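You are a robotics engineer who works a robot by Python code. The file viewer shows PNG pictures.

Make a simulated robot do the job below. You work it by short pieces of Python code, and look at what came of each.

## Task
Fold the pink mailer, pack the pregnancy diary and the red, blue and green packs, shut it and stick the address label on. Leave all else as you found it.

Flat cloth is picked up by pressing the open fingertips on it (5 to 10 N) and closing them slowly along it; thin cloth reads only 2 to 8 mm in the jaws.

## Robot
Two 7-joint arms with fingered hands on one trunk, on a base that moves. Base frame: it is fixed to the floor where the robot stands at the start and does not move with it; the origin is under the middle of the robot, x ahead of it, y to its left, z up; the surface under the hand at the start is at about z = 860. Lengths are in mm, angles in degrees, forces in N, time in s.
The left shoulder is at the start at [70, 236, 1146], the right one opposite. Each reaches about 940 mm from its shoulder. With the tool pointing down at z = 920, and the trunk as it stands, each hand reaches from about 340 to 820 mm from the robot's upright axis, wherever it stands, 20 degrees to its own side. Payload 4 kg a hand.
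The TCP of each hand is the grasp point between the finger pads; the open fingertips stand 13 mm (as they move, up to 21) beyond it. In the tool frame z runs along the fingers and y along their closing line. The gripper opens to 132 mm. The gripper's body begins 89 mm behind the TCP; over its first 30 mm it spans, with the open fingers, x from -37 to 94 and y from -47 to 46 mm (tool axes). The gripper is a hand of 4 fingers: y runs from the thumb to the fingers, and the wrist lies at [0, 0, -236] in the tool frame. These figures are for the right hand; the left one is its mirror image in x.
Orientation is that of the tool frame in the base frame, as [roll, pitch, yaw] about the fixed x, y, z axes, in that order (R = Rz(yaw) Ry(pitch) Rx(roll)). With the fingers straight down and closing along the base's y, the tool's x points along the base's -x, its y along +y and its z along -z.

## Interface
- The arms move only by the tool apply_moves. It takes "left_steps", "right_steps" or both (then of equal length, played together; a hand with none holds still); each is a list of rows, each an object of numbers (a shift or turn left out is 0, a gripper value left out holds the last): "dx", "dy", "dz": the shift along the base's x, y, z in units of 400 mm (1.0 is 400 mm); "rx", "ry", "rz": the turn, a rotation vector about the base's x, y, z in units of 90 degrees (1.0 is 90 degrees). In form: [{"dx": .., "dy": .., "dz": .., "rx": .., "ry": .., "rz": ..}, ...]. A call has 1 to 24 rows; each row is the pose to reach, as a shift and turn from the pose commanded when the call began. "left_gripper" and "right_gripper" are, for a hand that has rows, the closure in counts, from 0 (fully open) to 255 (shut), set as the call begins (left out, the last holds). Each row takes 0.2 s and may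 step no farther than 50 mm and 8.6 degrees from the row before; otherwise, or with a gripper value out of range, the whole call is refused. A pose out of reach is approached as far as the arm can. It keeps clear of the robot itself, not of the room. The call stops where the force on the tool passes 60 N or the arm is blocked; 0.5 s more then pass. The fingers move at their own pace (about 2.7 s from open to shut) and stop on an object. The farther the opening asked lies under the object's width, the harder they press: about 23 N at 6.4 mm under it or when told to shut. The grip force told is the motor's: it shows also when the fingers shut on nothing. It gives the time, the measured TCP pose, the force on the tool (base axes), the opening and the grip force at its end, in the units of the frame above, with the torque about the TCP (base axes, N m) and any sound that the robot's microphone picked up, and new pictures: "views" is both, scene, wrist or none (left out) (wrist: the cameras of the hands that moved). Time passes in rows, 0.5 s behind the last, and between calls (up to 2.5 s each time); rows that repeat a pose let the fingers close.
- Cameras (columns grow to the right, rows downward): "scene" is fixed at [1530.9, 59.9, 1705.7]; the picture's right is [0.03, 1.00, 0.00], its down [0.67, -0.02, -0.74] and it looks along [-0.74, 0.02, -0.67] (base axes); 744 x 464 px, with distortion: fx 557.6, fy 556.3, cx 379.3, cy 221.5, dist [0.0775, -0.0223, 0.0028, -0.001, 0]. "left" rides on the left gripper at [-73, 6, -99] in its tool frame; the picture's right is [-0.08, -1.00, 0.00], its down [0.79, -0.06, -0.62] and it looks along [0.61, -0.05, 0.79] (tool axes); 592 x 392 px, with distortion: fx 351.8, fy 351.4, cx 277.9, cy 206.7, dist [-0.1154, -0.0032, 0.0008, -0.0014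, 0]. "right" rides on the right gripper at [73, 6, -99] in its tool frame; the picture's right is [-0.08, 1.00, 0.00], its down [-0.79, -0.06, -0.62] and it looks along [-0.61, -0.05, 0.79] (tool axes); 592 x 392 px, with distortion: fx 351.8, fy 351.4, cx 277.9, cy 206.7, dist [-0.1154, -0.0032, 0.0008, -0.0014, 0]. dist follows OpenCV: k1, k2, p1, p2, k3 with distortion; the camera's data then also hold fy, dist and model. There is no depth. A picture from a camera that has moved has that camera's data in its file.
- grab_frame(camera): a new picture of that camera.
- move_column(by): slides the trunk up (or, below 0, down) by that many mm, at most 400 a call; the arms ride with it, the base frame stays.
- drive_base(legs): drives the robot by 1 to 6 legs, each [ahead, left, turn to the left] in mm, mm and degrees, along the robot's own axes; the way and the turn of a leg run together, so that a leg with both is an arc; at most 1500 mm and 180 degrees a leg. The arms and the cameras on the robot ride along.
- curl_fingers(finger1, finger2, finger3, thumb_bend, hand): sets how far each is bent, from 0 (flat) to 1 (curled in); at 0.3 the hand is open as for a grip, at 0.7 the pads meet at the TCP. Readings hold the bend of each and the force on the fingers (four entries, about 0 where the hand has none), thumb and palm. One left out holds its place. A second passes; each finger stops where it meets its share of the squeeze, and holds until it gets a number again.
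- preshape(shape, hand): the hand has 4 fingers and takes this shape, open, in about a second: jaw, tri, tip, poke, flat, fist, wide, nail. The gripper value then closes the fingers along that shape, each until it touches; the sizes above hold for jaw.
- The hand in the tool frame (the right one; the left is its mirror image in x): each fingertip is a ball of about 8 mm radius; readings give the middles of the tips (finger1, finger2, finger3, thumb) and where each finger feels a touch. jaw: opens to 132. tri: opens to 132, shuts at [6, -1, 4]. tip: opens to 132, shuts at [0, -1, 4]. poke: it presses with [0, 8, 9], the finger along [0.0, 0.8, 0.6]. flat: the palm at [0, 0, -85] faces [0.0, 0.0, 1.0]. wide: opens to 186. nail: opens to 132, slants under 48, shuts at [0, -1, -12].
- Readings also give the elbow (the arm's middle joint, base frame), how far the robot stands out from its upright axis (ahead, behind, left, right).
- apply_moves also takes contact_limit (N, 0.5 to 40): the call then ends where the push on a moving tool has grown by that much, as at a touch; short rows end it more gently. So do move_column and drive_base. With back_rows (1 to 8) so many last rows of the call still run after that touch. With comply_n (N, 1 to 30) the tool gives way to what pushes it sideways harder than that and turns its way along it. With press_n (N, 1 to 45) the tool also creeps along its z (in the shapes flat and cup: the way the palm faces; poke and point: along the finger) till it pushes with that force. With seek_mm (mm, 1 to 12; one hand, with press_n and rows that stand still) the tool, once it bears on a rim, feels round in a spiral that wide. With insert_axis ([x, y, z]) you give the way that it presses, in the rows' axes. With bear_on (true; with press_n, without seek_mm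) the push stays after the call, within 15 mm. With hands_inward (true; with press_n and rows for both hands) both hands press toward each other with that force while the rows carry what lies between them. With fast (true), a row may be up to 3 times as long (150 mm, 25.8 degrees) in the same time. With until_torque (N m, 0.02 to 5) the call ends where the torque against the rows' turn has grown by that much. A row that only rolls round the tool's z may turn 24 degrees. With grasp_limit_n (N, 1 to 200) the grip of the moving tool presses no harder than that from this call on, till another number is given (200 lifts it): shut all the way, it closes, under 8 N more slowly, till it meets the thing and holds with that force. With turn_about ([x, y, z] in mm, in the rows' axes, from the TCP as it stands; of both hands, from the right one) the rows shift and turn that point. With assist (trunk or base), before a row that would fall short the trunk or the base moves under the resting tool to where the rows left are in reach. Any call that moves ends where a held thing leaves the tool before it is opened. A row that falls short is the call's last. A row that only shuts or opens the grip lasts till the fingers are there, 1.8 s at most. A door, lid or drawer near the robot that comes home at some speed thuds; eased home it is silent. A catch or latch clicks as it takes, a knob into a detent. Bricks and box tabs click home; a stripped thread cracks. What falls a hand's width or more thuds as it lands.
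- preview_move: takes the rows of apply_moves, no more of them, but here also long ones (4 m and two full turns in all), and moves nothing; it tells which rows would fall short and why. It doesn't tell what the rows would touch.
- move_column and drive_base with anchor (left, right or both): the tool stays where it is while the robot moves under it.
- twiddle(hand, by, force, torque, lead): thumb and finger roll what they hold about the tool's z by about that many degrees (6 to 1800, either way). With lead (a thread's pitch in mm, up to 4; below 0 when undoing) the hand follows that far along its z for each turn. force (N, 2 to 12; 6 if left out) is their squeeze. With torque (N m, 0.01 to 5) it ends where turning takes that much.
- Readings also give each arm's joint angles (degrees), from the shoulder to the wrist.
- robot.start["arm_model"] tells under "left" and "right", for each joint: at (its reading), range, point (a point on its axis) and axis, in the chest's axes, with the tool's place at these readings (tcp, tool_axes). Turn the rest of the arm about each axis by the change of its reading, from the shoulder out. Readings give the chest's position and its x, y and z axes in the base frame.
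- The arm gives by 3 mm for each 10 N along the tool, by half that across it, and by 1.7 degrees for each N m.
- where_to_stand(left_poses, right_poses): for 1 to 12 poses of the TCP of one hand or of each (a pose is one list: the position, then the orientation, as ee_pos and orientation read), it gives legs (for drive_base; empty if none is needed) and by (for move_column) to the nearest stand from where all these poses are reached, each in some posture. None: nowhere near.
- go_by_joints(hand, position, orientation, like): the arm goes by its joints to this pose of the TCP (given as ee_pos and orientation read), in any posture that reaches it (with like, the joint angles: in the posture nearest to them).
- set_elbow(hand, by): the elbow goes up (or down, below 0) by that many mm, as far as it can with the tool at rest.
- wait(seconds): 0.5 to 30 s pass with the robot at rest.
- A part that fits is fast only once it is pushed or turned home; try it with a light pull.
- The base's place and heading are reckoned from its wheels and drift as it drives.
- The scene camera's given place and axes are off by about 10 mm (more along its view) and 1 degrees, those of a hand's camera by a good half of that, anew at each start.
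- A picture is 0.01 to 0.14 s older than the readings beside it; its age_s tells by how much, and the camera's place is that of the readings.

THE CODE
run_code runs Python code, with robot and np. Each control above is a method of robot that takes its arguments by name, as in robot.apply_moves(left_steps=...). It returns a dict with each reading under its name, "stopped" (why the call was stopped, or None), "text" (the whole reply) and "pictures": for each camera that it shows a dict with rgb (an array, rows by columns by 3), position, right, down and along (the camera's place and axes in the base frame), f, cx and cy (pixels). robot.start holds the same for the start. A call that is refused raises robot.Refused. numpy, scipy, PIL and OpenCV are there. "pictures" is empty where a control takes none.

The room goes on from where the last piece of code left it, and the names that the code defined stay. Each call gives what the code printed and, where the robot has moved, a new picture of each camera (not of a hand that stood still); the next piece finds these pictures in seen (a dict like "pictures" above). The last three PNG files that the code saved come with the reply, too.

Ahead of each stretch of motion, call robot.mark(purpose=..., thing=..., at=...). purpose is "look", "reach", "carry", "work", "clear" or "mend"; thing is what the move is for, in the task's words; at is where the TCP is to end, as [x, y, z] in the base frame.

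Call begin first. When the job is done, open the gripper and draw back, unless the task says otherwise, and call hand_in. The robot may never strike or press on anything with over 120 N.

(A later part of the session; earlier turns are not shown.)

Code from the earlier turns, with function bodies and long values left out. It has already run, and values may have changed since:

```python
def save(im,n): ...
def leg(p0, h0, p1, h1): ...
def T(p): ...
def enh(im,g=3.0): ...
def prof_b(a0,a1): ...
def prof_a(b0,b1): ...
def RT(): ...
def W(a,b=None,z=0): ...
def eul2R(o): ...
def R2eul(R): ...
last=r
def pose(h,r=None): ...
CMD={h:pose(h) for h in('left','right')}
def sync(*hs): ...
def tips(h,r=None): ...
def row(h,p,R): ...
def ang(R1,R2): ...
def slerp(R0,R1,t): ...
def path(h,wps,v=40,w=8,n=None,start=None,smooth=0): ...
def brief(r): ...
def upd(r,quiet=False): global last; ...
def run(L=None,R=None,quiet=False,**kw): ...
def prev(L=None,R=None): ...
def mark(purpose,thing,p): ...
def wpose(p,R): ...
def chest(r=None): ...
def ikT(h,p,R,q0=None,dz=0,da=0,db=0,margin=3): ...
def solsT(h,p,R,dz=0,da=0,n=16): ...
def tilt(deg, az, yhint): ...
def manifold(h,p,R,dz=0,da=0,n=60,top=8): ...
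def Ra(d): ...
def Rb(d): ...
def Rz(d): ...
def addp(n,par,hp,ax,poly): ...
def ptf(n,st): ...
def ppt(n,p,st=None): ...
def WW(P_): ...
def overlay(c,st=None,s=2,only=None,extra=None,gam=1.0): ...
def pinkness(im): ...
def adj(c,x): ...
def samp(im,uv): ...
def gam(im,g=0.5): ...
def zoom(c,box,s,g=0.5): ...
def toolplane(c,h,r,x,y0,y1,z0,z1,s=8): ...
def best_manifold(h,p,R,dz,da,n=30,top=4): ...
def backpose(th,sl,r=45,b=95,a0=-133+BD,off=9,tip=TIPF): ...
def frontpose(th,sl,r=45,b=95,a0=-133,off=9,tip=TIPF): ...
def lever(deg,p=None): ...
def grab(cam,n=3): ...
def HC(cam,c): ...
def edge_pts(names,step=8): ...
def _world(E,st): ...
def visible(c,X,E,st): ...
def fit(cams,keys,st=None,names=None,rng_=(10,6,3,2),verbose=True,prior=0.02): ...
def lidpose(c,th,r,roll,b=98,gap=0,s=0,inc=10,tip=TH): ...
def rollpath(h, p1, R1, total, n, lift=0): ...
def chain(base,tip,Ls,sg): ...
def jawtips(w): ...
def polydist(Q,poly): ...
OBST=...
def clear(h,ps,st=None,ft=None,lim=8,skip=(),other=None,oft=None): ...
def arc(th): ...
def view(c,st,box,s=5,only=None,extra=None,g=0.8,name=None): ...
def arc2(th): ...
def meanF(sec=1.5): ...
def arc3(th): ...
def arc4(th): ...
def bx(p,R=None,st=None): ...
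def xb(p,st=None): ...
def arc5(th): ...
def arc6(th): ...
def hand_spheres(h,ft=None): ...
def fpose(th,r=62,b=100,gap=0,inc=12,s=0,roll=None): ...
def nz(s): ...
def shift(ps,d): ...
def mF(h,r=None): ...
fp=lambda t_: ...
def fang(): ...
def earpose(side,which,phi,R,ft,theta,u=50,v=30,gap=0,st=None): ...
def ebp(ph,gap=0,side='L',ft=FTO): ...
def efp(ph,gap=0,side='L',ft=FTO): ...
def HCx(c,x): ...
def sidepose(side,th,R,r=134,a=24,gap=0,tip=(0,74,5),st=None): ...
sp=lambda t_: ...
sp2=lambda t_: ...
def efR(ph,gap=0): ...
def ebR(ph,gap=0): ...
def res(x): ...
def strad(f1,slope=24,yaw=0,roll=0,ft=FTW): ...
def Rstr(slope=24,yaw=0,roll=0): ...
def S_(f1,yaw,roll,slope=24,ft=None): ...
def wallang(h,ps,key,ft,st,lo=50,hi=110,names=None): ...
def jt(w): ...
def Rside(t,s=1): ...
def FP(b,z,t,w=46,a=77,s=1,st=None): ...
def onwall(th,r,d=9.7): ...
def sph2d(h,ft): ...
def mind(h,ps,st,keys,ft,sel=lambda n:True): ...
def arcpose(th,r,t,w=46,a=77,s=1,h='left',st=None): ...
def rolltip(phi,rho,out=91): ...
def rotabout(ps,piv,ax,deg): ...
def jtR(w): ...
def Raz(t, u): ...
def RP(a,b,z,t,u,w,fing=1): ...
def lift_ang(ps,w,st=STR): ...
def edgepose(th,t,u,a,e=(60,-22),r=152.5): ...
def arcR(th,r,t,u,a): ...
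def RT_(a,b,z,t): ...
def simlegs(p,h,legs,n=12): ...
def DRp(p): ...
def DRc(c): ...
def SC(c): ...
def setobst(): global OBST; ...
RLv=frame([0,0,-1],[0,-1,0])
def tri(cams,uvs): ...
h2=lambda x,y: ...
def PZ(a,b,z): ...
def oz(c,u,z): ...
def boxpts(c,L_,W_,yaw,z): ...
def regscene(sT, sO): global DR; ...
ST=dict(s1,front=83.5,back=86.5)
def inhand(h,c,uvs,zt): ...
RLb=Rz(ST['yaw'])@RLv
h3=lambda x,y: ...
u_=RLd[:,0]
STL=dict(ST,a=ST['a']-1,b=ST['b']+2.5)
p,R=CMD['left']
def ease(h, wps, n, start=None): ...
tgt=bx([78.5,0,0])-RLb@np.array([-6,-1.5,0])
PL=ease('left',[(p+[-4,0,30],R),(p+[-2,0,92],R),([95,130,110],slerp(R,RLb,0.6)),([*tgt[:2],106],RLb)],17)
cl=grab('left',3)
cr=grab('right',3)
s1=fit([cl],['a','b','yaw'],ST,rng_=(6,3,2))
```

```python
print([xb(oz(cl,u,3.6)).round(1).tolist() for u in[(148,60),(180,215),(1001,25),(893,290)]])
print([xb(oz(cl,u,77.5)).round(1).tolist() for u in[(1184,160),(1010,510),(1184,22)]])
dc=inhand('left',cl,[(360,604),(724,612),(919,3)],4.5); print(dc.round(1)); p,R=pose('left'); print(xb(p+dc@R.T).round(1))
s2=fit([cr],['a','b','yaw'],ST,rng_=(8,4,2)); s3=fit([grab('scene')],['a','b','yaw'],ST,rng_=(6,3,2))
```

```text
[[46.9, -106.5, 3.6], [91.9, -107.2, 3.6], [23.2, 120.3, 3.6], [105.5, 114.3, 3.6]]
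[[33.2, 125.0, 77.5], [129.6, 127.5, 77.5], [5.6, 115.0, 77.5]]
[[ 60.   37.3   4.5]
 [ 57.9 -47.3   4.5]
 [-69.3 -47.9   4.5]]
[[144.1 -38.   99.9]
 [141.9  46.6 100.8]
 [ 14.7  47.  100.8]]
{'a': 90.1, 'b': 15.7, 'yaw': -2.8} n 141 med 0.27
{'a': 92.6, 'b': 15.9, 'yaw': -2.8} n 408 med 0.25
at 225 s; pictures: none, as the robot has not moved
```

```python
STL=dict(ST,a=91.5,b=20.5)
p,R=CMD['left']; dz=pose('left')[0][2]-17.2
PL=[(p+[-1.5,0,-dz*f],R) for f in (0.12,0.35,0.6,0.8,0.92,0.98,1.0)]
mark('carry','pregnancy diary',PL[-1][0])
run(L=PL)
if not last['stopped']:
    mark('clear','pregnancy diary',PL[-1][0])
    run(L=[shift(CMD['left'],[0,0,0])],left_gripper=int(255*(1-98/132)))
    print(last['left_fingertips'])
cl=grab('left',3); save(overlay(cl,STL,gam=0.6),'l.png')
```

```text
t=226.4 stopped: None {'left_touch': [[-23.6, 42.6, 6.4], [-0.4, 39.9, 5.8], [22.8, 39.9, 5.6], [0.5, -44.4, 6.6]], 'right_touch': [[21.2, 58.2, 5.1], [0.0, 58.8, 5.3], [-18.6, 58.7, 5.1], [0.4, -59.6, 2.6]], "left joints allow a turn about the tool's z of": [270.0, -100.0]}
  L p [176.5  10.7  17.9] z [0.0, 0.01, -1.0] y [-0.05, -1.0, -0.01] F [ 0.3 -0.3  0.1] w 77.5 g 15.5 ff [5.4, 4.4, 4.9, 0.0, 12.7, 0.0] q [99, -1, -122, 76, -61, 16, 79]
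  R p [ -5.3 -57.9 169.7] z [-0.0, -0.0, -1.0] y [0.09, 1.0, -0.0] F [-0.1 -1.1 -0.5] w 114.8 g 11.7 ff [3.2, 3.8, 3.0, 0.0, 9.9, 0.0] q [121, 26, -110, 131, -68, 17, 106]
t=227.9 stopped: None {'left_mean force': [0.18, 0.24, -0.3], 'right_mean force': [0.03, 0.06, -0.22], 'right_touch': [[21.1, 58.9, 5.2], [-0.5, 59.5, 6.3], [-19.2, 59.0, 5.0], [0.8, -59.8, 3.5]], "left joints allow a turn about the tool's z of": [270.0, -100.0]}
  L p [176.8  10.4  18. ] z [0.0, 0.01, -1.0] y [-0.05, -1.0, -0.01] F [-0.8  1.   0.4] w 97.6 g 0.0 ff [0.0, 0.0, 0.0, 0.0, 0.0, 0.0] q [99, -1, -122, 76, -61, 16, 79]
  R p [ -5.4 -57.8 169.7] z [-0.0, -0.0, -1.0] y [0.09, 1.0, -0.0] F [-0.  -0.1 -0.3] w 114.8 g 12.1 ff [3.2, 3.9, 3.0, 0.1, 9.9, 0.1] q [121, 26, -110, 131, -68, 17, 106]
[[-22.9, 56.0, 4.5], [-0.6, 56.4, 4.9], [23.3, 57.5, 4.9], [-0.4, -58.2, 3.6]]
at 228 s; pictures: scene, left, l.png
```

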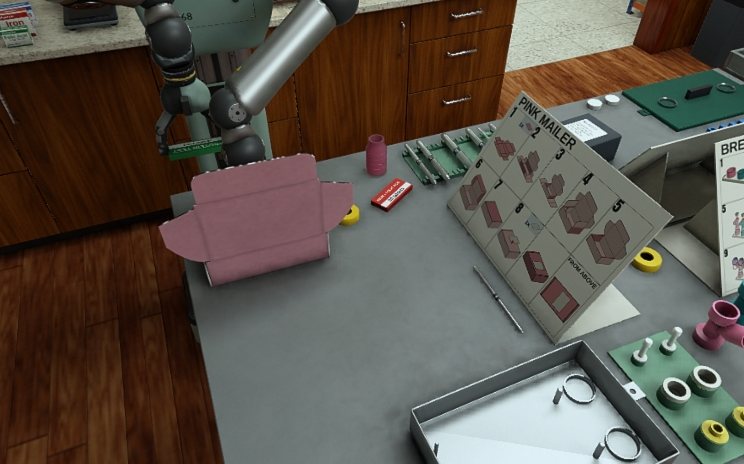

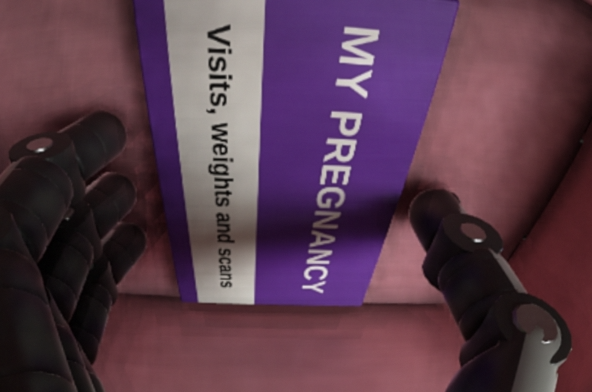

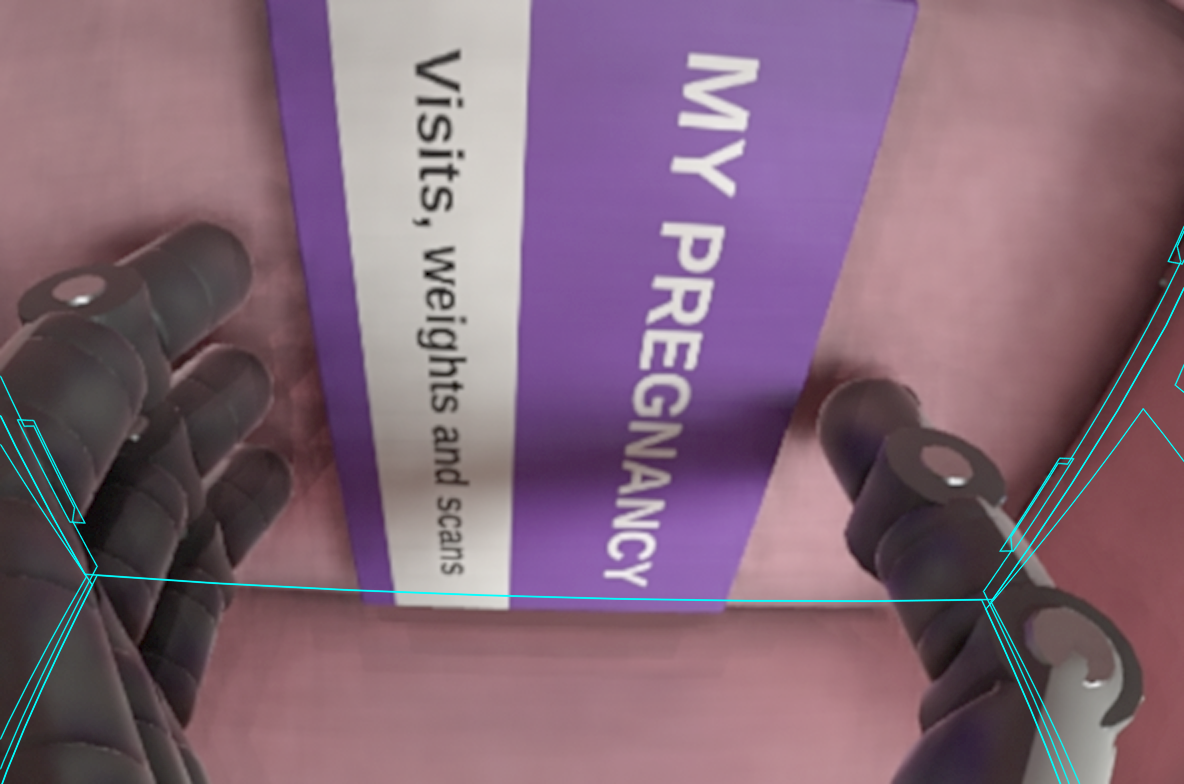

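```python
OBST.pop('red'); OBST['bottle']=([-14,309,0],[46,371,107]); OBST['tape']=([116,178,0],[178,240,25])
RED=np.array([125.7,335.2,0]); yr=-60.2; RLr=Rz(yr)@RLv; g=RED+8*RLr[:,0]
p,R=CMD['left']
Pa=path('left',[(p+[0,0,75],R)],n=3)
PL=Pa+path('left',[(p+[-8,40,112],Rz(-10)@RLv),([150,200,125],Rz(-40)@RLv),([*g[:2]+[3,-15],100],Rz(-57)@RLv),([*g[:2],48],RLr)],v=44,start=Pa[-1],smooth=1)
q=last['left_joint angles']
for i,a_ in enumerate(PL+[([*g[:2],15.5],RLr)]):
    q,ep,er,pts=ikT('left',*a_,q0=q); print(np.round(a_[0]),q.round(),clear('left',a_,STL,jt(97 if i<4 else 62),lim=12,other=pose('right'),oft=jtR(116)))
mark('clear','pregnancy diary',Pa[-1][0])
run(L=Pa)
mark('reach','red pack',[*g[:2],15.5])
run(L=PL[3:],left_gripper=int(255*(1-62/132)))
cl=grab('left',3)
save(overlay(cl,STL,only=[],extra=boxpts(RED,112,46,yr,13.5),gam=0.8),'l.png')
```

```text
[175.  10.  43.] [ 101.    1. -121.   78.  -62.   17.   79.] 
[175.  10.  68.] [ 104.    1. -119.   79.  -64.   19.   79.] 
[175.  10.  93.] [ 106.    2. -118.   80.  -65.   21.   79.] 
[169.  43. 117.] [ 110.    7. -118.   87.  -65.   21.   74.] 
[164.  80. 127.] [ 113.   13. -119.   93.  -65.   21.   66.] 
[159. 119. 128.] [ 115.   18. -122.   98.  -63.   20.   57.] 
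[155. 158. 127.] [ 117.   24. -125.  102.  -62.   19.   47.] 
[150. 198. 123.] [ 119.   29. -128.  106.  -61.   18.   37.] 
[144. 240. 116.] [ 121.   34. -132.  108.  -60.   17.   27.] 
[138. 280. 105.] [ 122.   39. -136.  110.  -59.   15.   16.] 
[133. 311.  84.] [ 121.   42. -140.  110.  -57.   12.    7.] 
[130. 328.  48.] [ 118.   44. -142.  109.  -54.    9.    2.] 
[130. 328.  16.] [ 113.   43. -143.  107.  -51.    7.    1.] table/f1.tip:0.4 table/f2.tip:0.4 table/f3.tip:0.4 table/thumb.tip:0.5 table/thumb:6.5 table/f1:7.2 table/f2:7.2 table/f3:7.2
t=229.1 stopped: None {'right_touch': [[21.2, 58.0, 4.6], [0.3, 59.1, 5.9], [-18.8, 59.7, 6.4], [-0.3, -60.0, 3.5]], "left joints allow a turn about the tool's z of": [270.0, -100.0]}
  L p [174.3  10.3  94.7] z [0.0, 0.01, -1.0] y [-0.05, -1.0, -0.01] F [ 0.9 -0.   0.2] w 97.9 g 0.1 ff [0.0, 0.0, 0.0, 0.0, 0.0, 0.0] q [107, 1, -118, 80, -65, 21, 80]
  R p [ -5.3 -57.8 169.7] z [-0.0, -0.0, -1.0] y [0.09, 1.0, -0.0] F [ 0.   0.1 -0.8] w 115.1 g 12.1 ff [2.9, 3.7, 3.2, 0.1, 9.8, 0.0] q [121, 26, -110, 131, -68, 17, 105]
t=232.0 stopped: None {'right_touch': [[21.4, 57.9, 5.6], [-0.5, 59.5, 5.9], [-18.3, 59.9, 5.6], [0.1, -59.8, 3.2]], "left joints allow a turn about the tool's z of": [170.0, -180.0]}
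  L p [130.6 328.5  49. ] z [0.01, 0.01, -1.0] y [-0.86, -0.5, -0.01] F [ 0.2 -0.2 -0.3] w 62.7 g 0.0 ff [0.0, 0.0, 0.0, 0.1, 0.1, 0.0] q [110, 49, -127, 108, -65, 5, -1]
  R p [ -4.2 -56.7 169.4] z [-0.0, -0.0, -1.0] y [0.09, 1.0, -0.0] F [-0.1 -0.5  0.6] w 115.2 g 11.9 ff [2.8, 3.7, 3.2, 0.0, 9.9, 0.1] q [121, 26, -110, 131, -68, 17, 105]
at 232 s; pictures: scene, left, l.png
```

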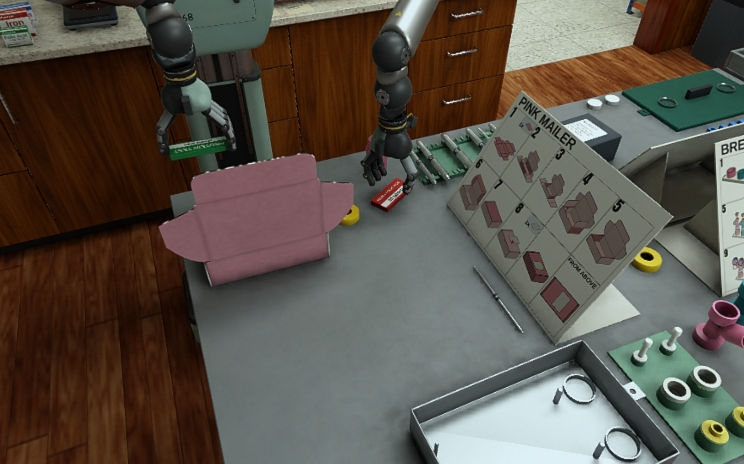

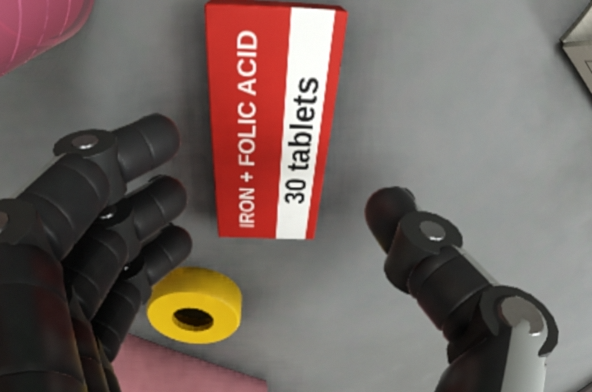

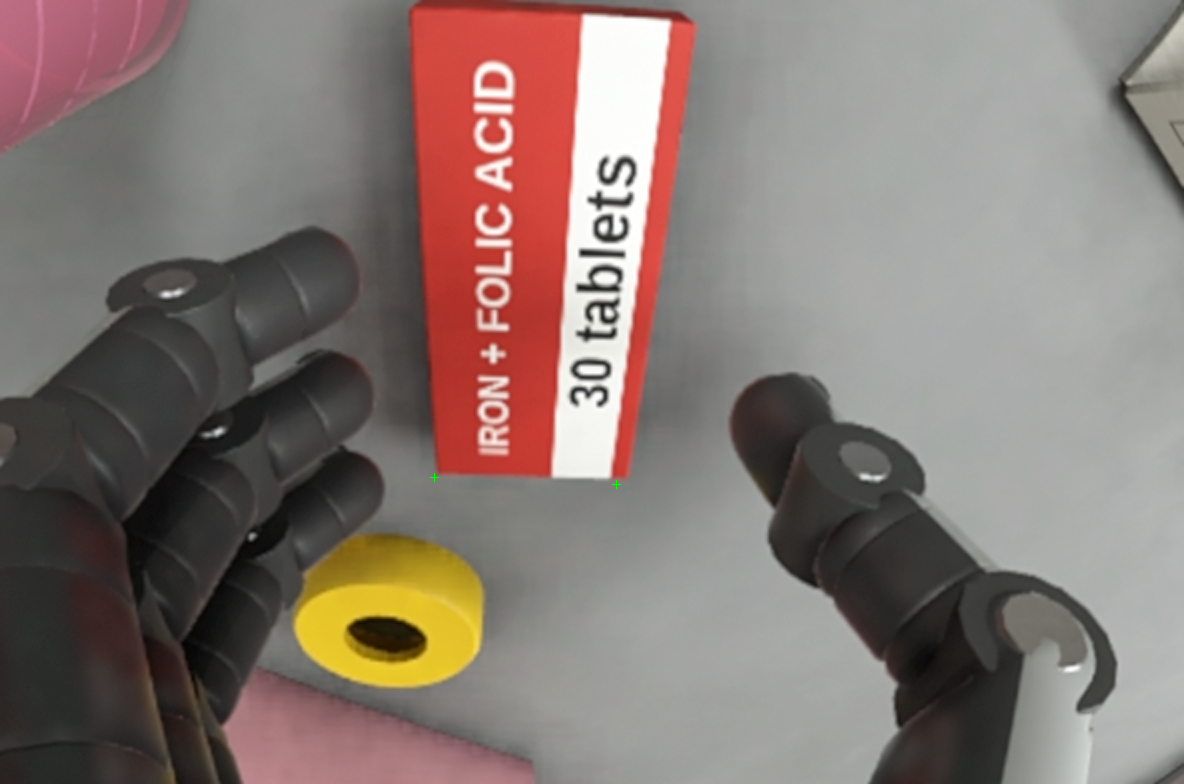

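```python
rc=np.array([oz(cl,u,13.5) for u in[(412,12),(694,23),(628,479),(437,473)]]); print(rc,rc.mean(0),np.linalg.norm(rc[1]-rc[2]),np.linalg.norm(rc[0]-rc[1]))
RED=rc.mean(0); g=RED+4*RLr[:,0]; off=CMD['left'][0]-pose('left')[0]
PL=[(np.r_[g[:2],z]+off,RLr) for z in (36,22,15.8)]
mark('reach','red pack',PL[-1][0])
run(L=PL)
mark('work','red pack: grip',PL[-1][0])
run(L=[CMD['left']],left_gripper=255,grasp_limit_n=12)
print(last['left_fingertips'])
cl=grab('left',3); save(zoom(cl,(0,0,592,392),2,0.8),'l.png')
```

```text
[[ 81.3 367.1  13.5]
 [121.6 391.5  13.5]
 [174.9 301.3  13.5]
 [133.4 276.9  13.5]] [127.8 334.2  13.5] 104.77084518128122 47.11103904606646
t=233.1 stopped: None {'right_touch': [[21.6, 57.6, 5.0], [-0.1, 58.5, 6.5], [-18.6, 59.1, 6.0], [-0.3, -59.6, 2.5]], "left joints allow a turn about the tool's z of": [170.0, -180.0]}
  L p [129.3 331.6  15.4] z [0.0, 0.0, -1.0] y [-0.87, -0.5, -0.01] F [ 0.8 -0.3 -0.1] w 62.7 g 0.0 ff [0.0, 0.1, 0.0, 0.0, 0.0, 0.0] q [103, 50, -125, 106, -64, 1, -3]
  R p [ -4.3 -56.6 169.4] z [-0.0, -0.0, -1.0] y [0.09, 1.0, -0.0] F [-0.2 -0.9 -0.5] w 115.2 g 12.2 ff [2.7, 3.8, 3.1, 0.0, 9.7, 0.0] q [121, 26, -110, 131, -68, 17, 105]
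t=234.8 stopped: None {'left_mean force': [-0.17, 0.04, 0.1], 'left_touch': [[-22.9, 23.3, 4.9], [-0.3, 23.6, 4.3], [22.6, 23.4, 5.1], [0.1, -24.8, 3.9]], 'right_mean force': [-0.06, 0.08, -0.33], 'right_touch': [[20.5, 58.7, 4.6], [-0.3, 58.8, 6.4], [-18.5, 59.4, 5.7], [0.1, -60.0, 2.7]], "left joints allow a turn about the tool's z of": [170.0, -180.0]}
  L p [129.2 331.4  15.6] z [0.0, 0.0, -1.0] y [-0.87, -0.5, -0.01] F [0.  0.1 0.3] w 43.2 g 12.2 ff [3.5, 3.5, 3.9, 0.0, 10.9, 0.0] q [103, 50, -124, 106, -64, 1, -3]
  R p [ -4.2 -56.6 169.5] z [-0.0, -0.0, -1.0] y [0.09, 1.0, -0.0] F [-0.1  0.5  0.4] w 115.2 g 12.1 ff [2.8, 3.8, 3.2, 0.0, 9.8, 0.0] q [121, 26, -110, 131, -68, 17, 105]
[[-23.7, 29.1, 6.0], [0.5, 29.3, 5.1], [22.0, 29.4, 4.7], [0.1, -32.6, 2.2]]
at 235 s; pictures: scene, left, l.png
```

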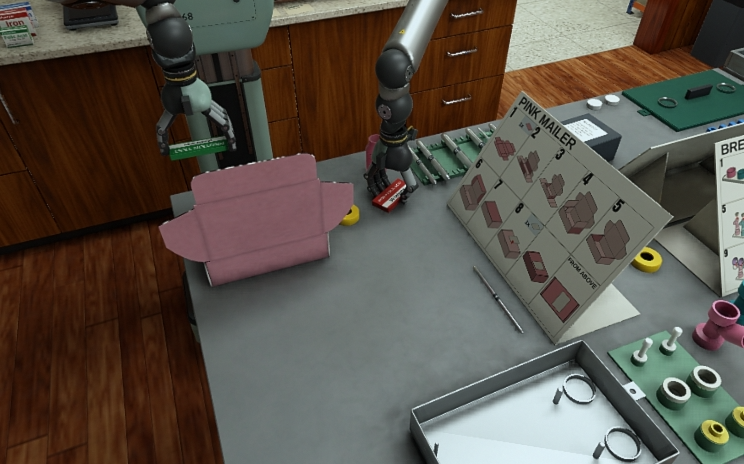

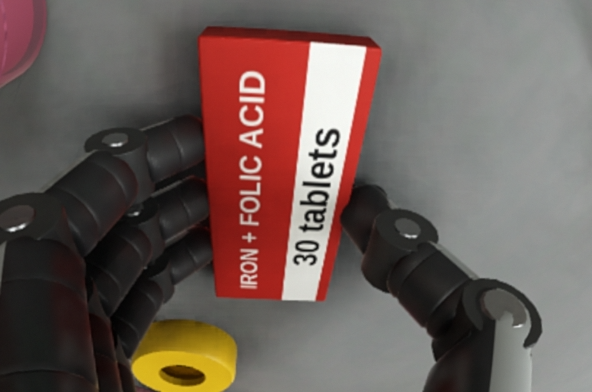

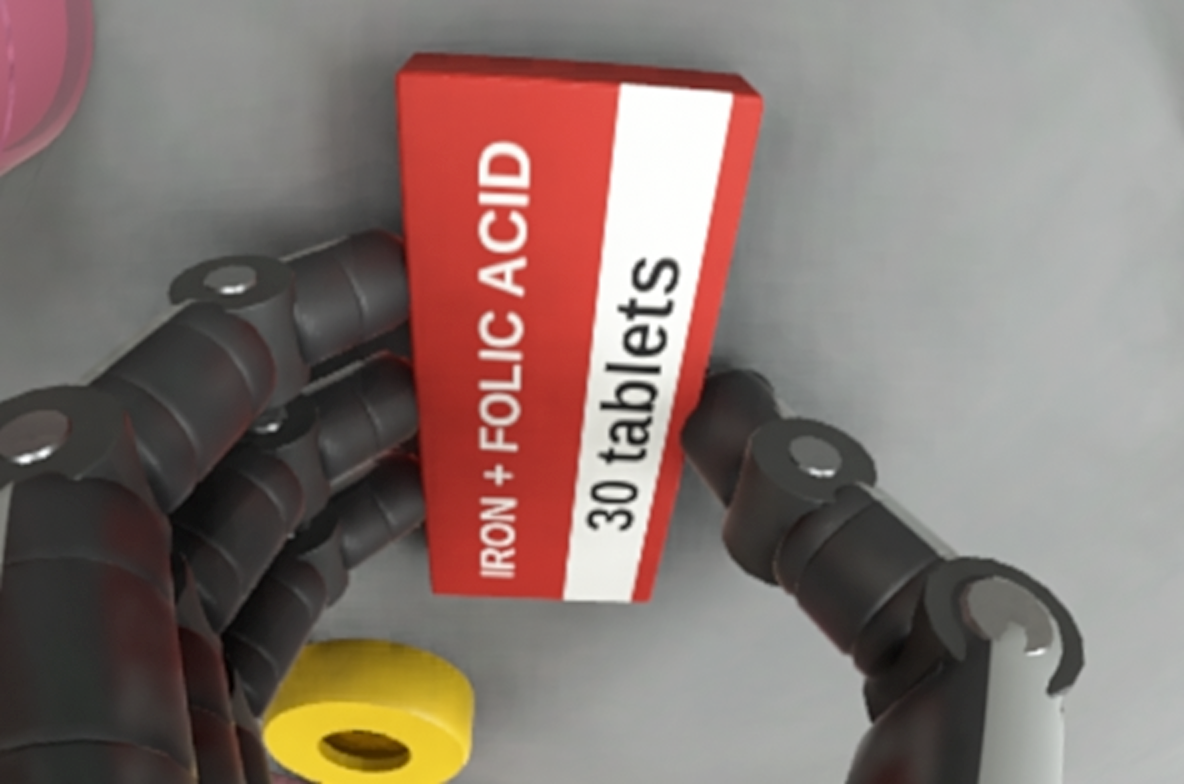

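```python
cs=grab('scene',3); cl=grab('left',2); cr=grab('right',2)
save(zoom(cs,(150,100,560,400),3,0.8),'s.png')
save(np.hstack([zoom(cl,(0,0,592,392),2,0.8)]),'l.png')
save(np.hstack([zoom(cr,(0,0,592,392),2,0.8)]),'r.png')
print(OBST)
print(last['text'])
```

```text
{'table': ([-80, -145, -40], [900, 1600, 1.5]), 'tape': ([116, 178, 0], [178, 240, 25]), 'bottle': ([-14, 309, 0], [46, 371, 107]), 'board': ([195, 420, 0], [640, 640, 265]), 'disp': ([88, 790, 0], [212, 910, 73]), 'label': ([112, 758, 68], [200, 884, 74]), 'rack': ([-60, 430, 0], [145, 713, 26]), 'pegs': ([-62, 740, 0], [-10, 822, 38]), 'cup': ([140, 668, 0], [270, 730, 55]), 'board2': ([280, 745, 0], [480, 1200, 270]), 'discs': ([-50, 1008, 0], [-3, 1115, 20]), 'gboard': ([-60, 1146, 0], [180, 1500, 18]), 'rod': ([208, 968, 0], [228, 1150, 14])}
t: 234.8
left_ee_pos: [508.7, 122.5, 875.6]
left_orientation: [-179.7, 0.0, -38.9]
left_ft_force: [0.0, 0.1, 0.3]
left_mean force: [-0.17, 0.04, 0.1]
left_moment: [-0.04, 0.01, 0.0]
left_grip_width: 43.2
left_grip_force: 12.2
left_shape: jaw
left_bend: [0.57, 0.57, 0.57, 0.56]
left_finger forces: [3.5, 3.5, 3.9, 0.0, 10.9, 0.0]
left_fingertips: [[-23.7, 29.1, 6.0], [0.5, 29.3, 5.1], [22.0, 29.4, 4.7], [0.1, -32.6, 2.2]]
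left_touch: [[-22.9, 23.3, 4.9], [-0.3, 23.6, 4.3], [22.6, 23.4, 5.1], [0.1, -24.8, 3.9]]
left_joint angles: [102.7, 49.9, -124.5, 105.9, -64.0, 0.8, -3.1]
left_elbow: [277.6, 237.9, 1313.3]
right_ee_pos: [523.8, -287.5, 1029.5]
right_orientation: [-179.8, 0.0, -164.1]
right_ft_force: [-0.3, 0.4, 0.4]
right_mean force: [-0.06, 0.08, -0.33]
right_moment: [-0.01, 0.02, 0.02]
right_grip_width: 115.2
right_grip_force: 12.1
right_shape: wide
right_bend: [0.36, 0.36, 0.36, 0.35]
right_finger forces: [2.8, 3.8, 3.2, 0.0, 9.8, 0.0]
right_fingertips: [[22.7, 64.8, 6.6], [0.4, 64.8, 5.1], [-23.5, 64.3, 6.1], [0.6, -67.7, 3.4]]
right_touch: [[20.5, 58.7, 4.6], [-0.3, 58.8, 6.4], [-18.5, 59.4, 5.7], [0.1, -60.0, 2.7]]
right_joint angles: [121.1, 26.2, -110.2, 131.1, -67.5, 17.0, 105.4]
right_elbow: [581.0, -553.7, 1433.8]
left joints allow a turn about the tool's z of: [170.0, -180.0]
trunk travel left (down, up): [-758.0, 182.0]
robot x, y, heading: [131.0, -323.9, 18.1]
stands out: [560.0, 288.0, 568.0, 434.0]
chest position: [137.1, -317.7, 1277.9]
chest axes: [[0.951, 0.3091, -0.0034], [-0.3091, 0.951, -0.0008], [0.003, 0.0018, 1.0]]
at 235 s; pictures: s.png, l.png, r.png
```

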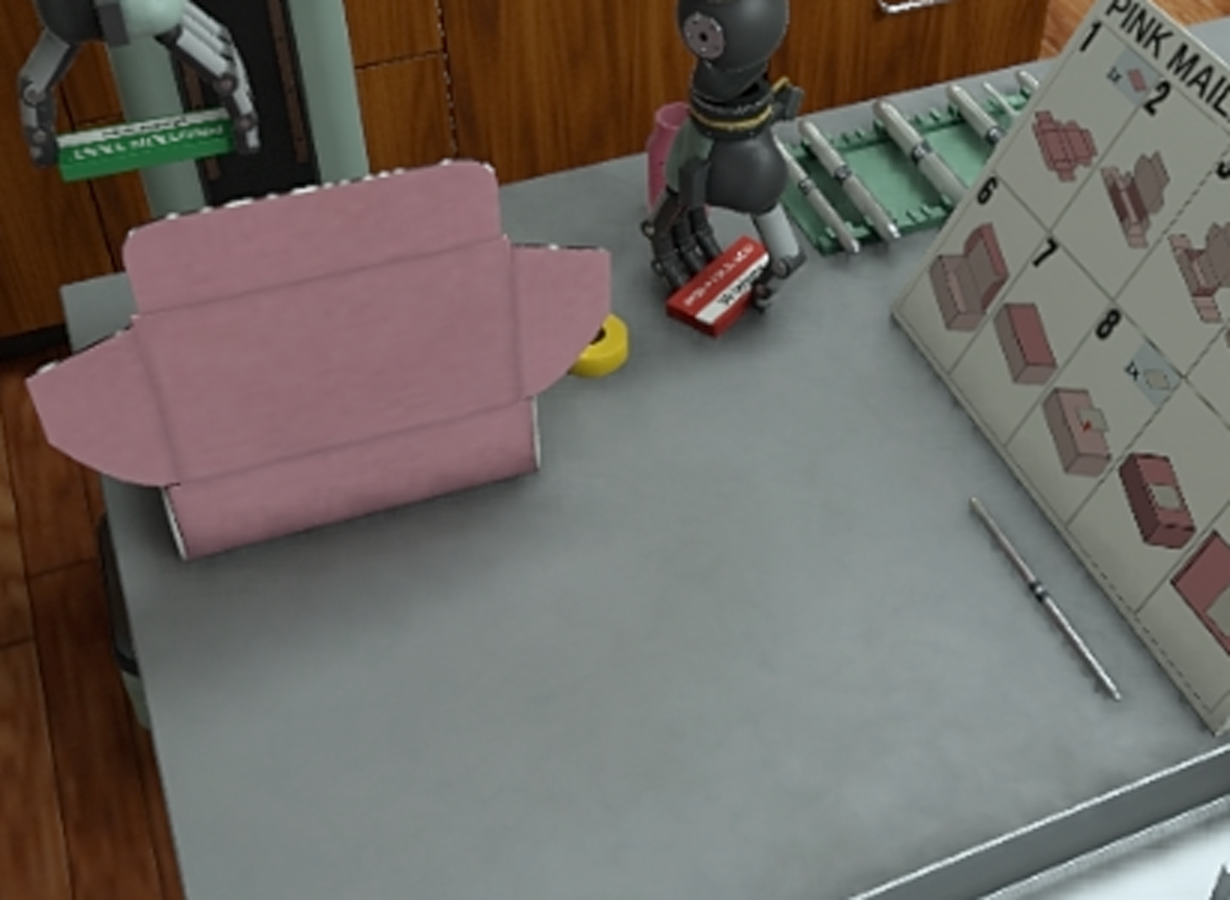

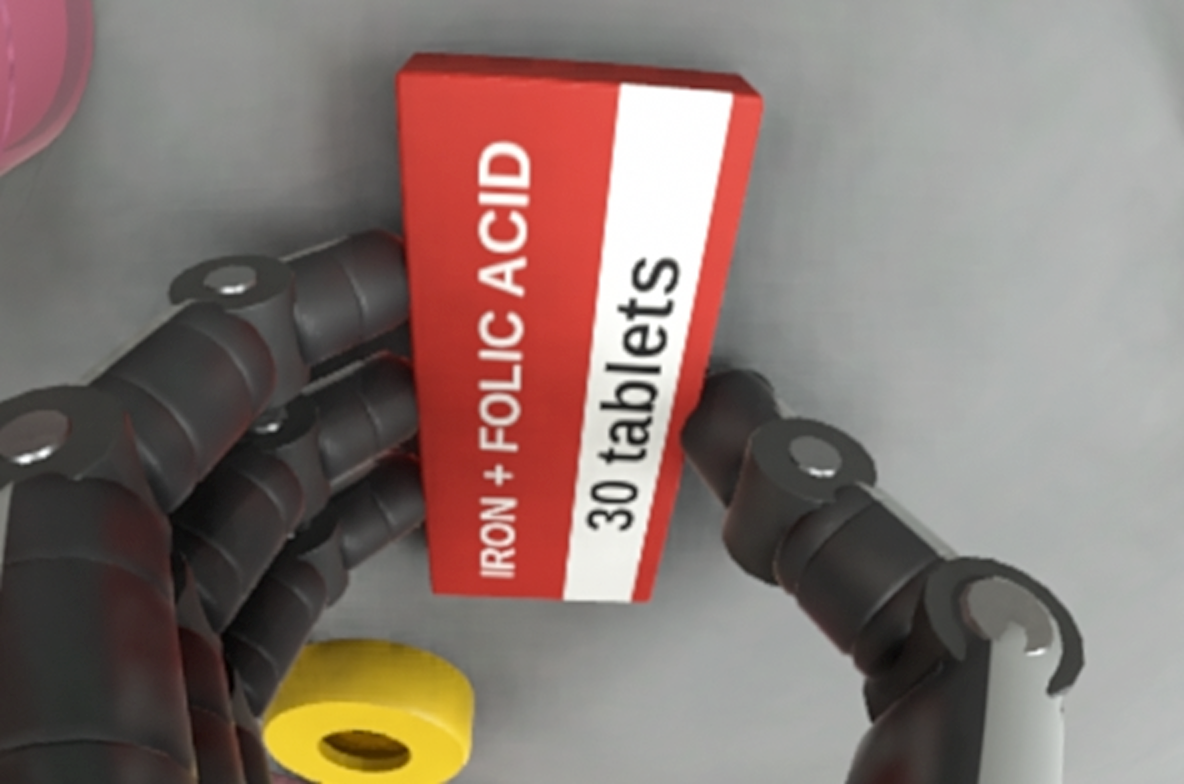

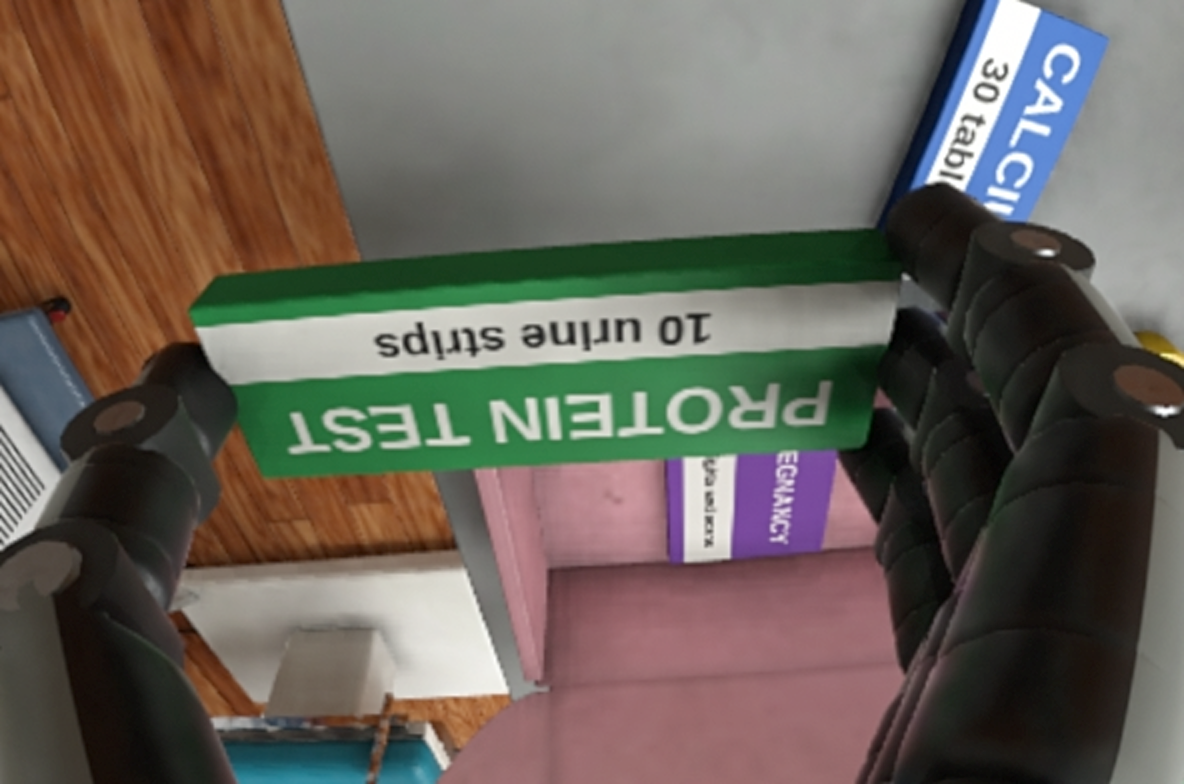

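```python
print(RLv, RLb)
RLb=Rz(STL['yaw'])@RLv
p0=CMD['left']
pr=bx([80,36,0],st=STL); print(pr)
wp=[([129,329,60],p0[1]),([138,290,115],slerp(p0[1],RLb,0.25)),([158,150,135],slerp(p0[1],RLb,0.85)),([pr[0]-3,pr[1]+8,120],RLb),([pr[0],pr[1],60],RLb)]
Lp=ease('left',wp,15)
for q in Lp: print(q[0].round(0),clear('left',q,STL,jt(45),lim=14,other=CMD['right']))
print(clear('left',([pr[0],pr[1],26],RLb),STL,jt(53),lim=14))
steps=[np.linalg.norm(Lp[i+1][0]-Lp[i][0]) for i in range(len(Lp)-1)]; print(np.round(steps),np.round([ang(Lp[i+1][1],Lp[i][1]) for i in range(len(Lp)-1)],1))
```

```text
[[ 1.  0.  0.]
 [ 0. -1.  0.]
 [ 0.  0. -1.]] [[ 1. -0.  0.]
 [-0. -1.  0.]
 [ 0.  0. -1.]]
[173.1  52.7   0. ]
[129. 330.  20.] table/f1.tip:5.2 table/f2.tip:5.2 table/f3.tip:5.2 table/thumb.tip:5.3 table/thumb:10.6 table/f1:11.3 table/f2:11.3 table/f3:11.3
[129. 330.  29.] 
[129. 329.  46.] 
[131. 321.  70.] 
[135. 302.  98.] 
[141. 270. 118.] 
[147. 228. 124.] 
[153. 183. 130.] 
[159. 140. 133.] 
[165.  95. 126.] 
[170.  65. 114.] 
[172.  57.  91.] 
[172.  55.  75.] 
[173.  53.  65.] 
[173.  53.  60.] 
base/f1.tip:8.9 base/f2.tip:8.9 base/f3.tip:8.9 base/thumb.tip:9.0 inL/thumb:9.2 table/f1.tip:10.9 table/f2.tip:10.9 table/f3.tip:10.9 table/thumb.tip:11.0 topL/thumb:11.3 ebL/thumb:12.5
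[ 9. 16. 26. 35. 37. 43. 46. 44. 46. 33. 25. 16.  9.  6.] [ 0.   0.   2.7  7.4  9.2 10.3 11.   9.2  4.3  3.3  0.   0.   0.   0. ]
at 235 s; pictures: none, as the robot has not moved
```

```python
wp=[([129,329,55],p0[1]),([138,290,115],slerp(p0[1],RLb,0.28)),([158,150,135],slerp(p0[1],RLb,0.78)),([pr[0]-3,pr[1]+8,120],RLb),([pr[0],pr[1],38],RLb)]
Lp=ease('left',wp,18)
print(max(ang(Lp[i+1][1],Lp[i][1]) for i in range(len(Lp)-1)),max(np.linalg.norm(Lp[i+1][0]-Lp[i][0]) for i in range(len(Lp)-1)))
print([clear('left',q,STL,jt(45),lim=8,other=CMD['right']) for q in Lp])
mark('carry','red pack',[pr[0],pr[1],26])
r=run(L=Lp)
cl=grab('left',2); cr=grab('right',2)
save(overlay(cl,STL,s=2,gam=0.8),'l.png')
```

```text
8.767223405723508 43.53598518023986
['table/f1.tip:3.3 table/f2.tip:3.3 table/f3.tip:3.3 table/thumb.tip:3.4', '', '', '', '', '', '', '', '', '', '', '', '', '', '', '', '', '']
Traceback (most recent call last):
  File "code138", line 6, in <module>
    r=run(L=Lp)
  File "code9", line 54, in run
    r=upd(robot.apply_moves(**a),quiet)
          ~~~~~~~~~~~~~~~~~^^^^^
Refused: row 8 steps farther than a row can; nothing moved
at 235 s; pictures: scene
```

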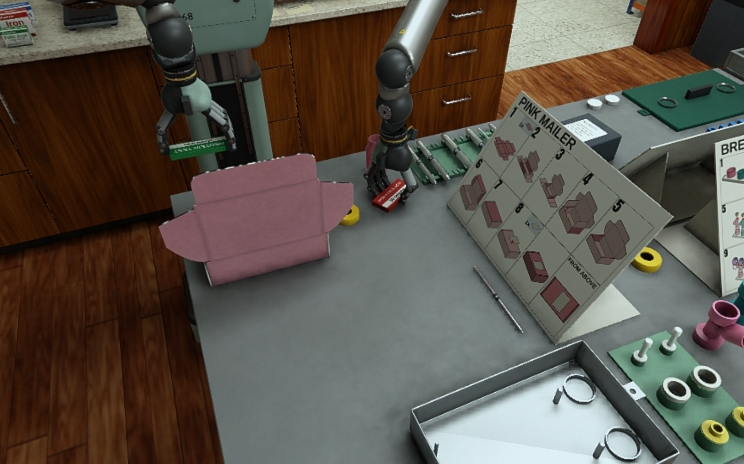

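```python
def okrows(h,P,start=None):
    Q=[start or CMD[h]]+list(P)
    return max(np.linalg.norm(Q[i+1][0]-Q[i][0]) for i in range(len(P)))<49 and max(ang(Q[i+1][1],Q[i][1]) for i in range(len(P)))<8.4
def easen(h,wps,n,start=None):
    while True:
        P=ease(h,wps,n,start)
        if okrows(h,P,start): return P
        n+=1
Lp=easen('left',wp,19); print(len(Lp))
mark('carry','red pack',[pr[0],pr[1],26])
r=run(L=Lp)
cl=grab('left',2); cr=grab('right',2)
save(overlay(cl,STL,s=2,gam=0.8),'l.png')
```

```text
20
t=239.8 stopped: None {'left_touch': [[-22.7, 23.6, 4.8], [0.1, 23.4, 4.7], [22.6, 22.3, 4.8], [0.5, -24.8, 2.9]], 'right_touch': [[20.6, 58.0, 4.8], [-0.2, 59.3, 6.5], [-19.1, 59.3, 6.2], [-0.6, -59.2, 3.5]], "left joints allow a turn about the tool's z of": [260.0, -100.0]}
  L p [174.2  53.9  38. ] z [-0.0, 0.01, -1.0] y [-0.05, -1.0, -0.01] F [-0.4  1.3  0. ] w 43.2 g 11.7 ff [3.3, 4.0, 3.8, 0.1, 11.2, 0.0] q [99, 8, -116, 83, -67, 11, 75]
  R p [ -4.4 -57.8 169.9] z [-0.0, -0.0, -1.0] y [0.09, 1.0, -0.0] F [ 0.1  0.3 -0.5] w 115.0 g 12.4 ff [2.7, 4.1, 3.1, 0.0, 9.9, 0.0] q [121, 26, -110, 131, -68, 17, 106]
at 240 s; pictures: scene, left, l.png
```

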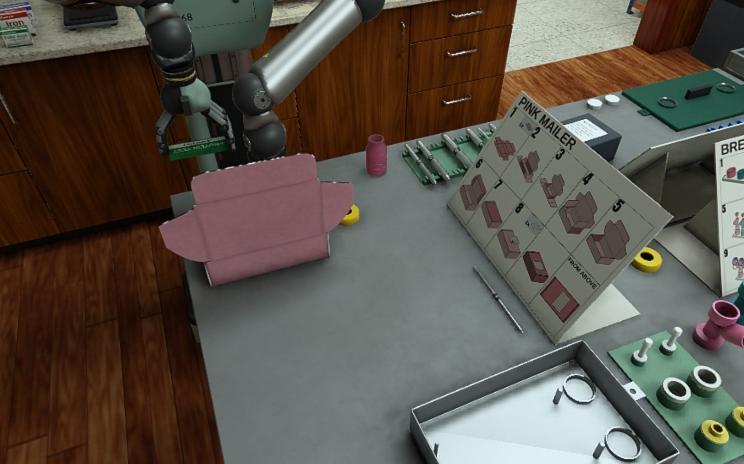

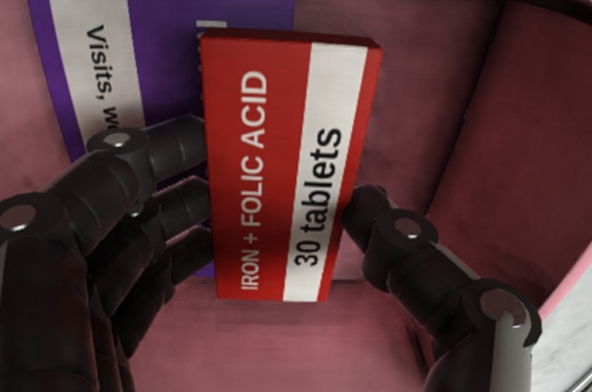

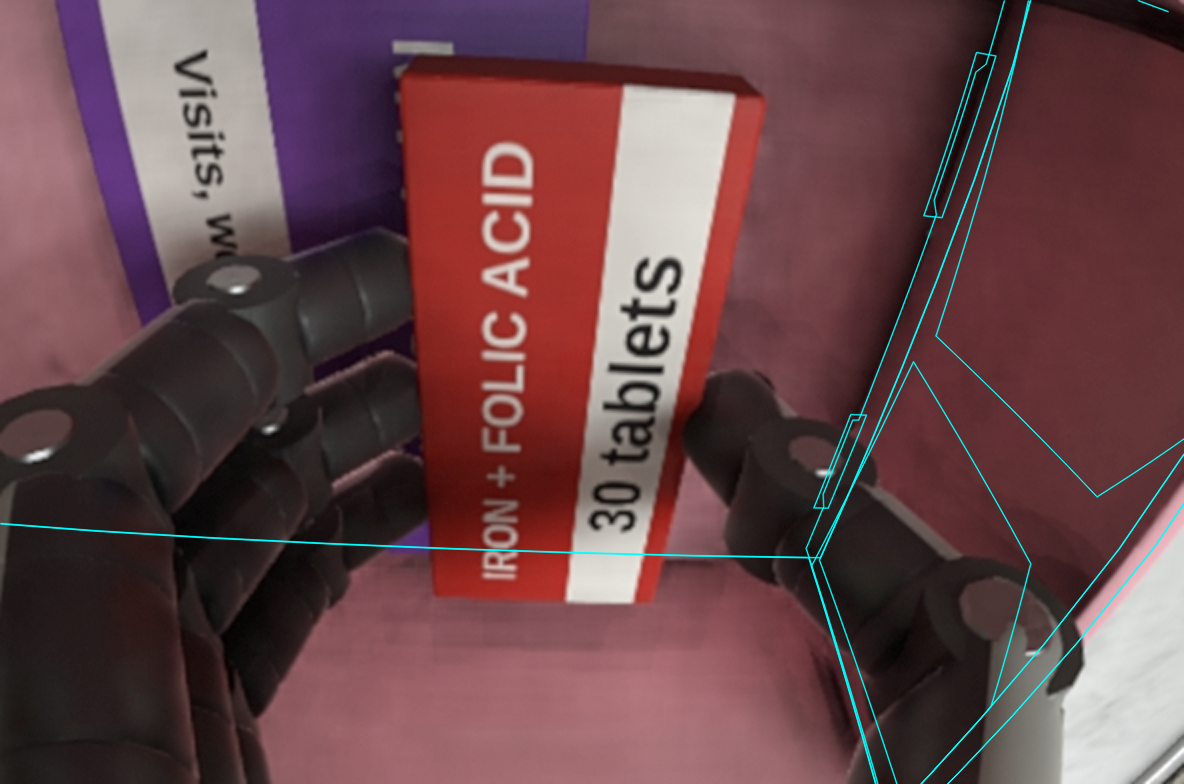

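```python
for u in [(588,5),(587,55),(57,5),(135,310),(410,548)]: print('diary',xb(oz(cl,u,10.5),STL).round(1))
P_=inhand('left',cl,[(400,75),(766,98),(655,602),(435,596)],1.0); print(P_)
p,R=pose('left'); print(np.array([xb(p+R@q,STL) for q in P_]).round(1))
```

```text
diary [19.2 43.  10.5]
diary [26.6 43.5 10.5]
diary [ 18.5 -42.8  10.5]
diary [ 76.6 -43.6  10.5]
diary [144.7   7.4  10.5]
[[-55.7  18.6   1. ]
 [-55.8 -27.8   1. ]
 [ 47.8 -28.3   1. ]
 [ 48.4  19.1   1. ]]
[[ 25.3  18.8  37. ]
 [ 25.3  65.2  37.3]
 [128.9  65.3  37.1]
 [129.4  17.9  36.8]]
at 240 s; pictures: none, as the robot has not moved
```

```python
p,R=CMD['left']
tg=p+Rz(STL['yaw'])@[0,-7,0]
mark('carry','red pack',[tg[0],tg[1],25])
r=run(L=[([tg[0],tg[1],30],R),([tg[0],tg[1],26],R),([tg[0],tg[1],23],R)],contact_limit=2.5)
```

```text
t=241.3 stopped: stopped in row 3 (left hand): the force on the tool changed by as much as was asked; the commanded pose now lies on the row's line, as far along as the tool got {'left_touch': [[-23.1, 23.0, 4.9], [0.2, 21.9, 5.2], [23.1, 21.6, 4.9], [0.2, -24.8, 3.2]], 'right_touch': [[20.9, 57.9, 4.8], [-0.2, 58.4, 5.5], [-19.2, 58.5, 5.9], [-0.6, -60.6, 3.3]], "left joints allow a turn about the tool's z of": [260.0, -100.0], 'stopped in row 3 (left hand)': "the force on the tool changed by as much as was asked; the commanded pose now lies on the row's line, as far along as the tool got"}
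  L p [174.7  46.9  26.2] z [-0.0, 0.01, -1.0] y [-0.05, -1.0, -0.01] F [-0.3 -1.3 -0.4] w 43.2 g 11.9 ff [3.7, 4.0, 4.0, 0.0, 11.4, 0.0] q [97, 7, -116, 81, -67, 11, 75]
  R p [ -4.4 -57.8 169.8] z [-0.0, -0.0, -1.0] y [0.09, 1.0, -0.0] F [ 0.2 -0.2 -0.2] w 115.0 g 11.4 ff [2.9, 4.2, 3.0, 0.1, 9.9, 0.0] q [121, 26, -110, 131, -68, 17, 106]
at 241 s; pictures: scene, left
```

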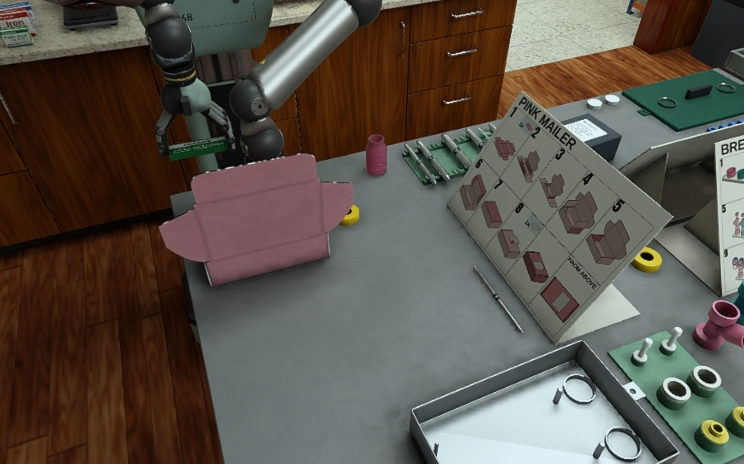

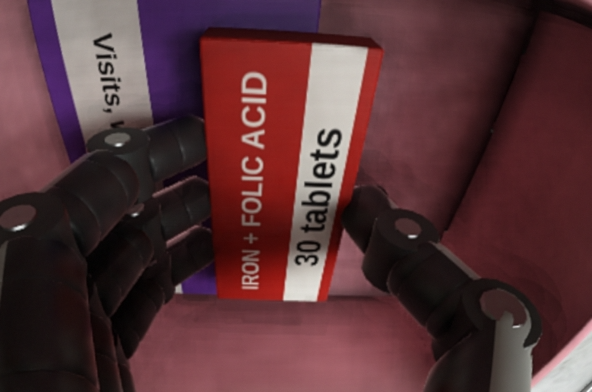

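```python
p,R=CMD['left']
mark('clear','red pack',p)
r=run(L=[(p,R)],left_gripper=146,quiet=True); print(r['t'],r['left_grip_width'],r['left_finger forces'])
Rbl=Rz(-17)@RLv
wp=[([p[0]-2,p[1],110],R),([100,80,135],slerp(R,Rbl,0.5)),([28,105,115],Rbl),([24,106,70],Rbl)]
Lp=easen('left',wp,14)
for q in Lp: print(q[0].round(0),clear('left',q,STL,jt(70),lim=20,other=CMD['right'],oft=last['right_fingertips']))
prev(L=Lp)
```

```text
242.7 57.3 [0.1, 0.0, 0.3, 0.1, 0.0, 0.0]
[175.  47.  30.] inL/thumb:11.6 topL/thumb:11.8 base/f2.tip:12.5 base/f3.tip:12.5 base/f1.tip:12.6 base/thumb.tip:13.1 table/f2.tip:14.5 table/f3.tip:14.5 table/f1.tip:14.6 table/thumb.tip:15.1 ebL/thumb:15.9 outL/thumb:17.9 efL/thumb:19.3 base/thumb:19.5 base/f3:19.6 base/f1:19.7 base/f2:19.7
[174.  47.  37.] topL/thumb:11.8 inL/thumb:11.8 ebL/thumb:16.8 outL/thumb:18.1 base/f1.tip:19.8 base/f2.tip:19.8 base/f3.tip:19.8
[174.  47.  50.] topL/thumb:14.0 inL/thumb:14.0 ebL/thumb:19.1
[174.  47.  71.] topL/thumb:17.3 inL/thumb:17.3
[173.  47.  99.] 
[152.  57. 117.] 
[119.  71. 128.] 
[ 85.  85. 131.] other/f1:8.8
[ 53.  96. 122.] other/f2:9.6 other/f1:12.9 other/f3:18.2
[ 31. 104. 112.] other/f3:12.3 other/f2:16.8
[ 26. 105.  94.] other/f3:19.4
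[ 25. 106.  81.] 
[ 24. 106.  74.] 
[ 24. 106.  70.] 
every row is in reach
left fingertips at the last pose, as now bent (base frame): [[470.0, -164.0, 925.0], [493.0, -162.0, 925.0], [516.0, -162.0, 925.0], [488.0, -89.0, 926.0]]
at 243 s; pictures: scene, left
```

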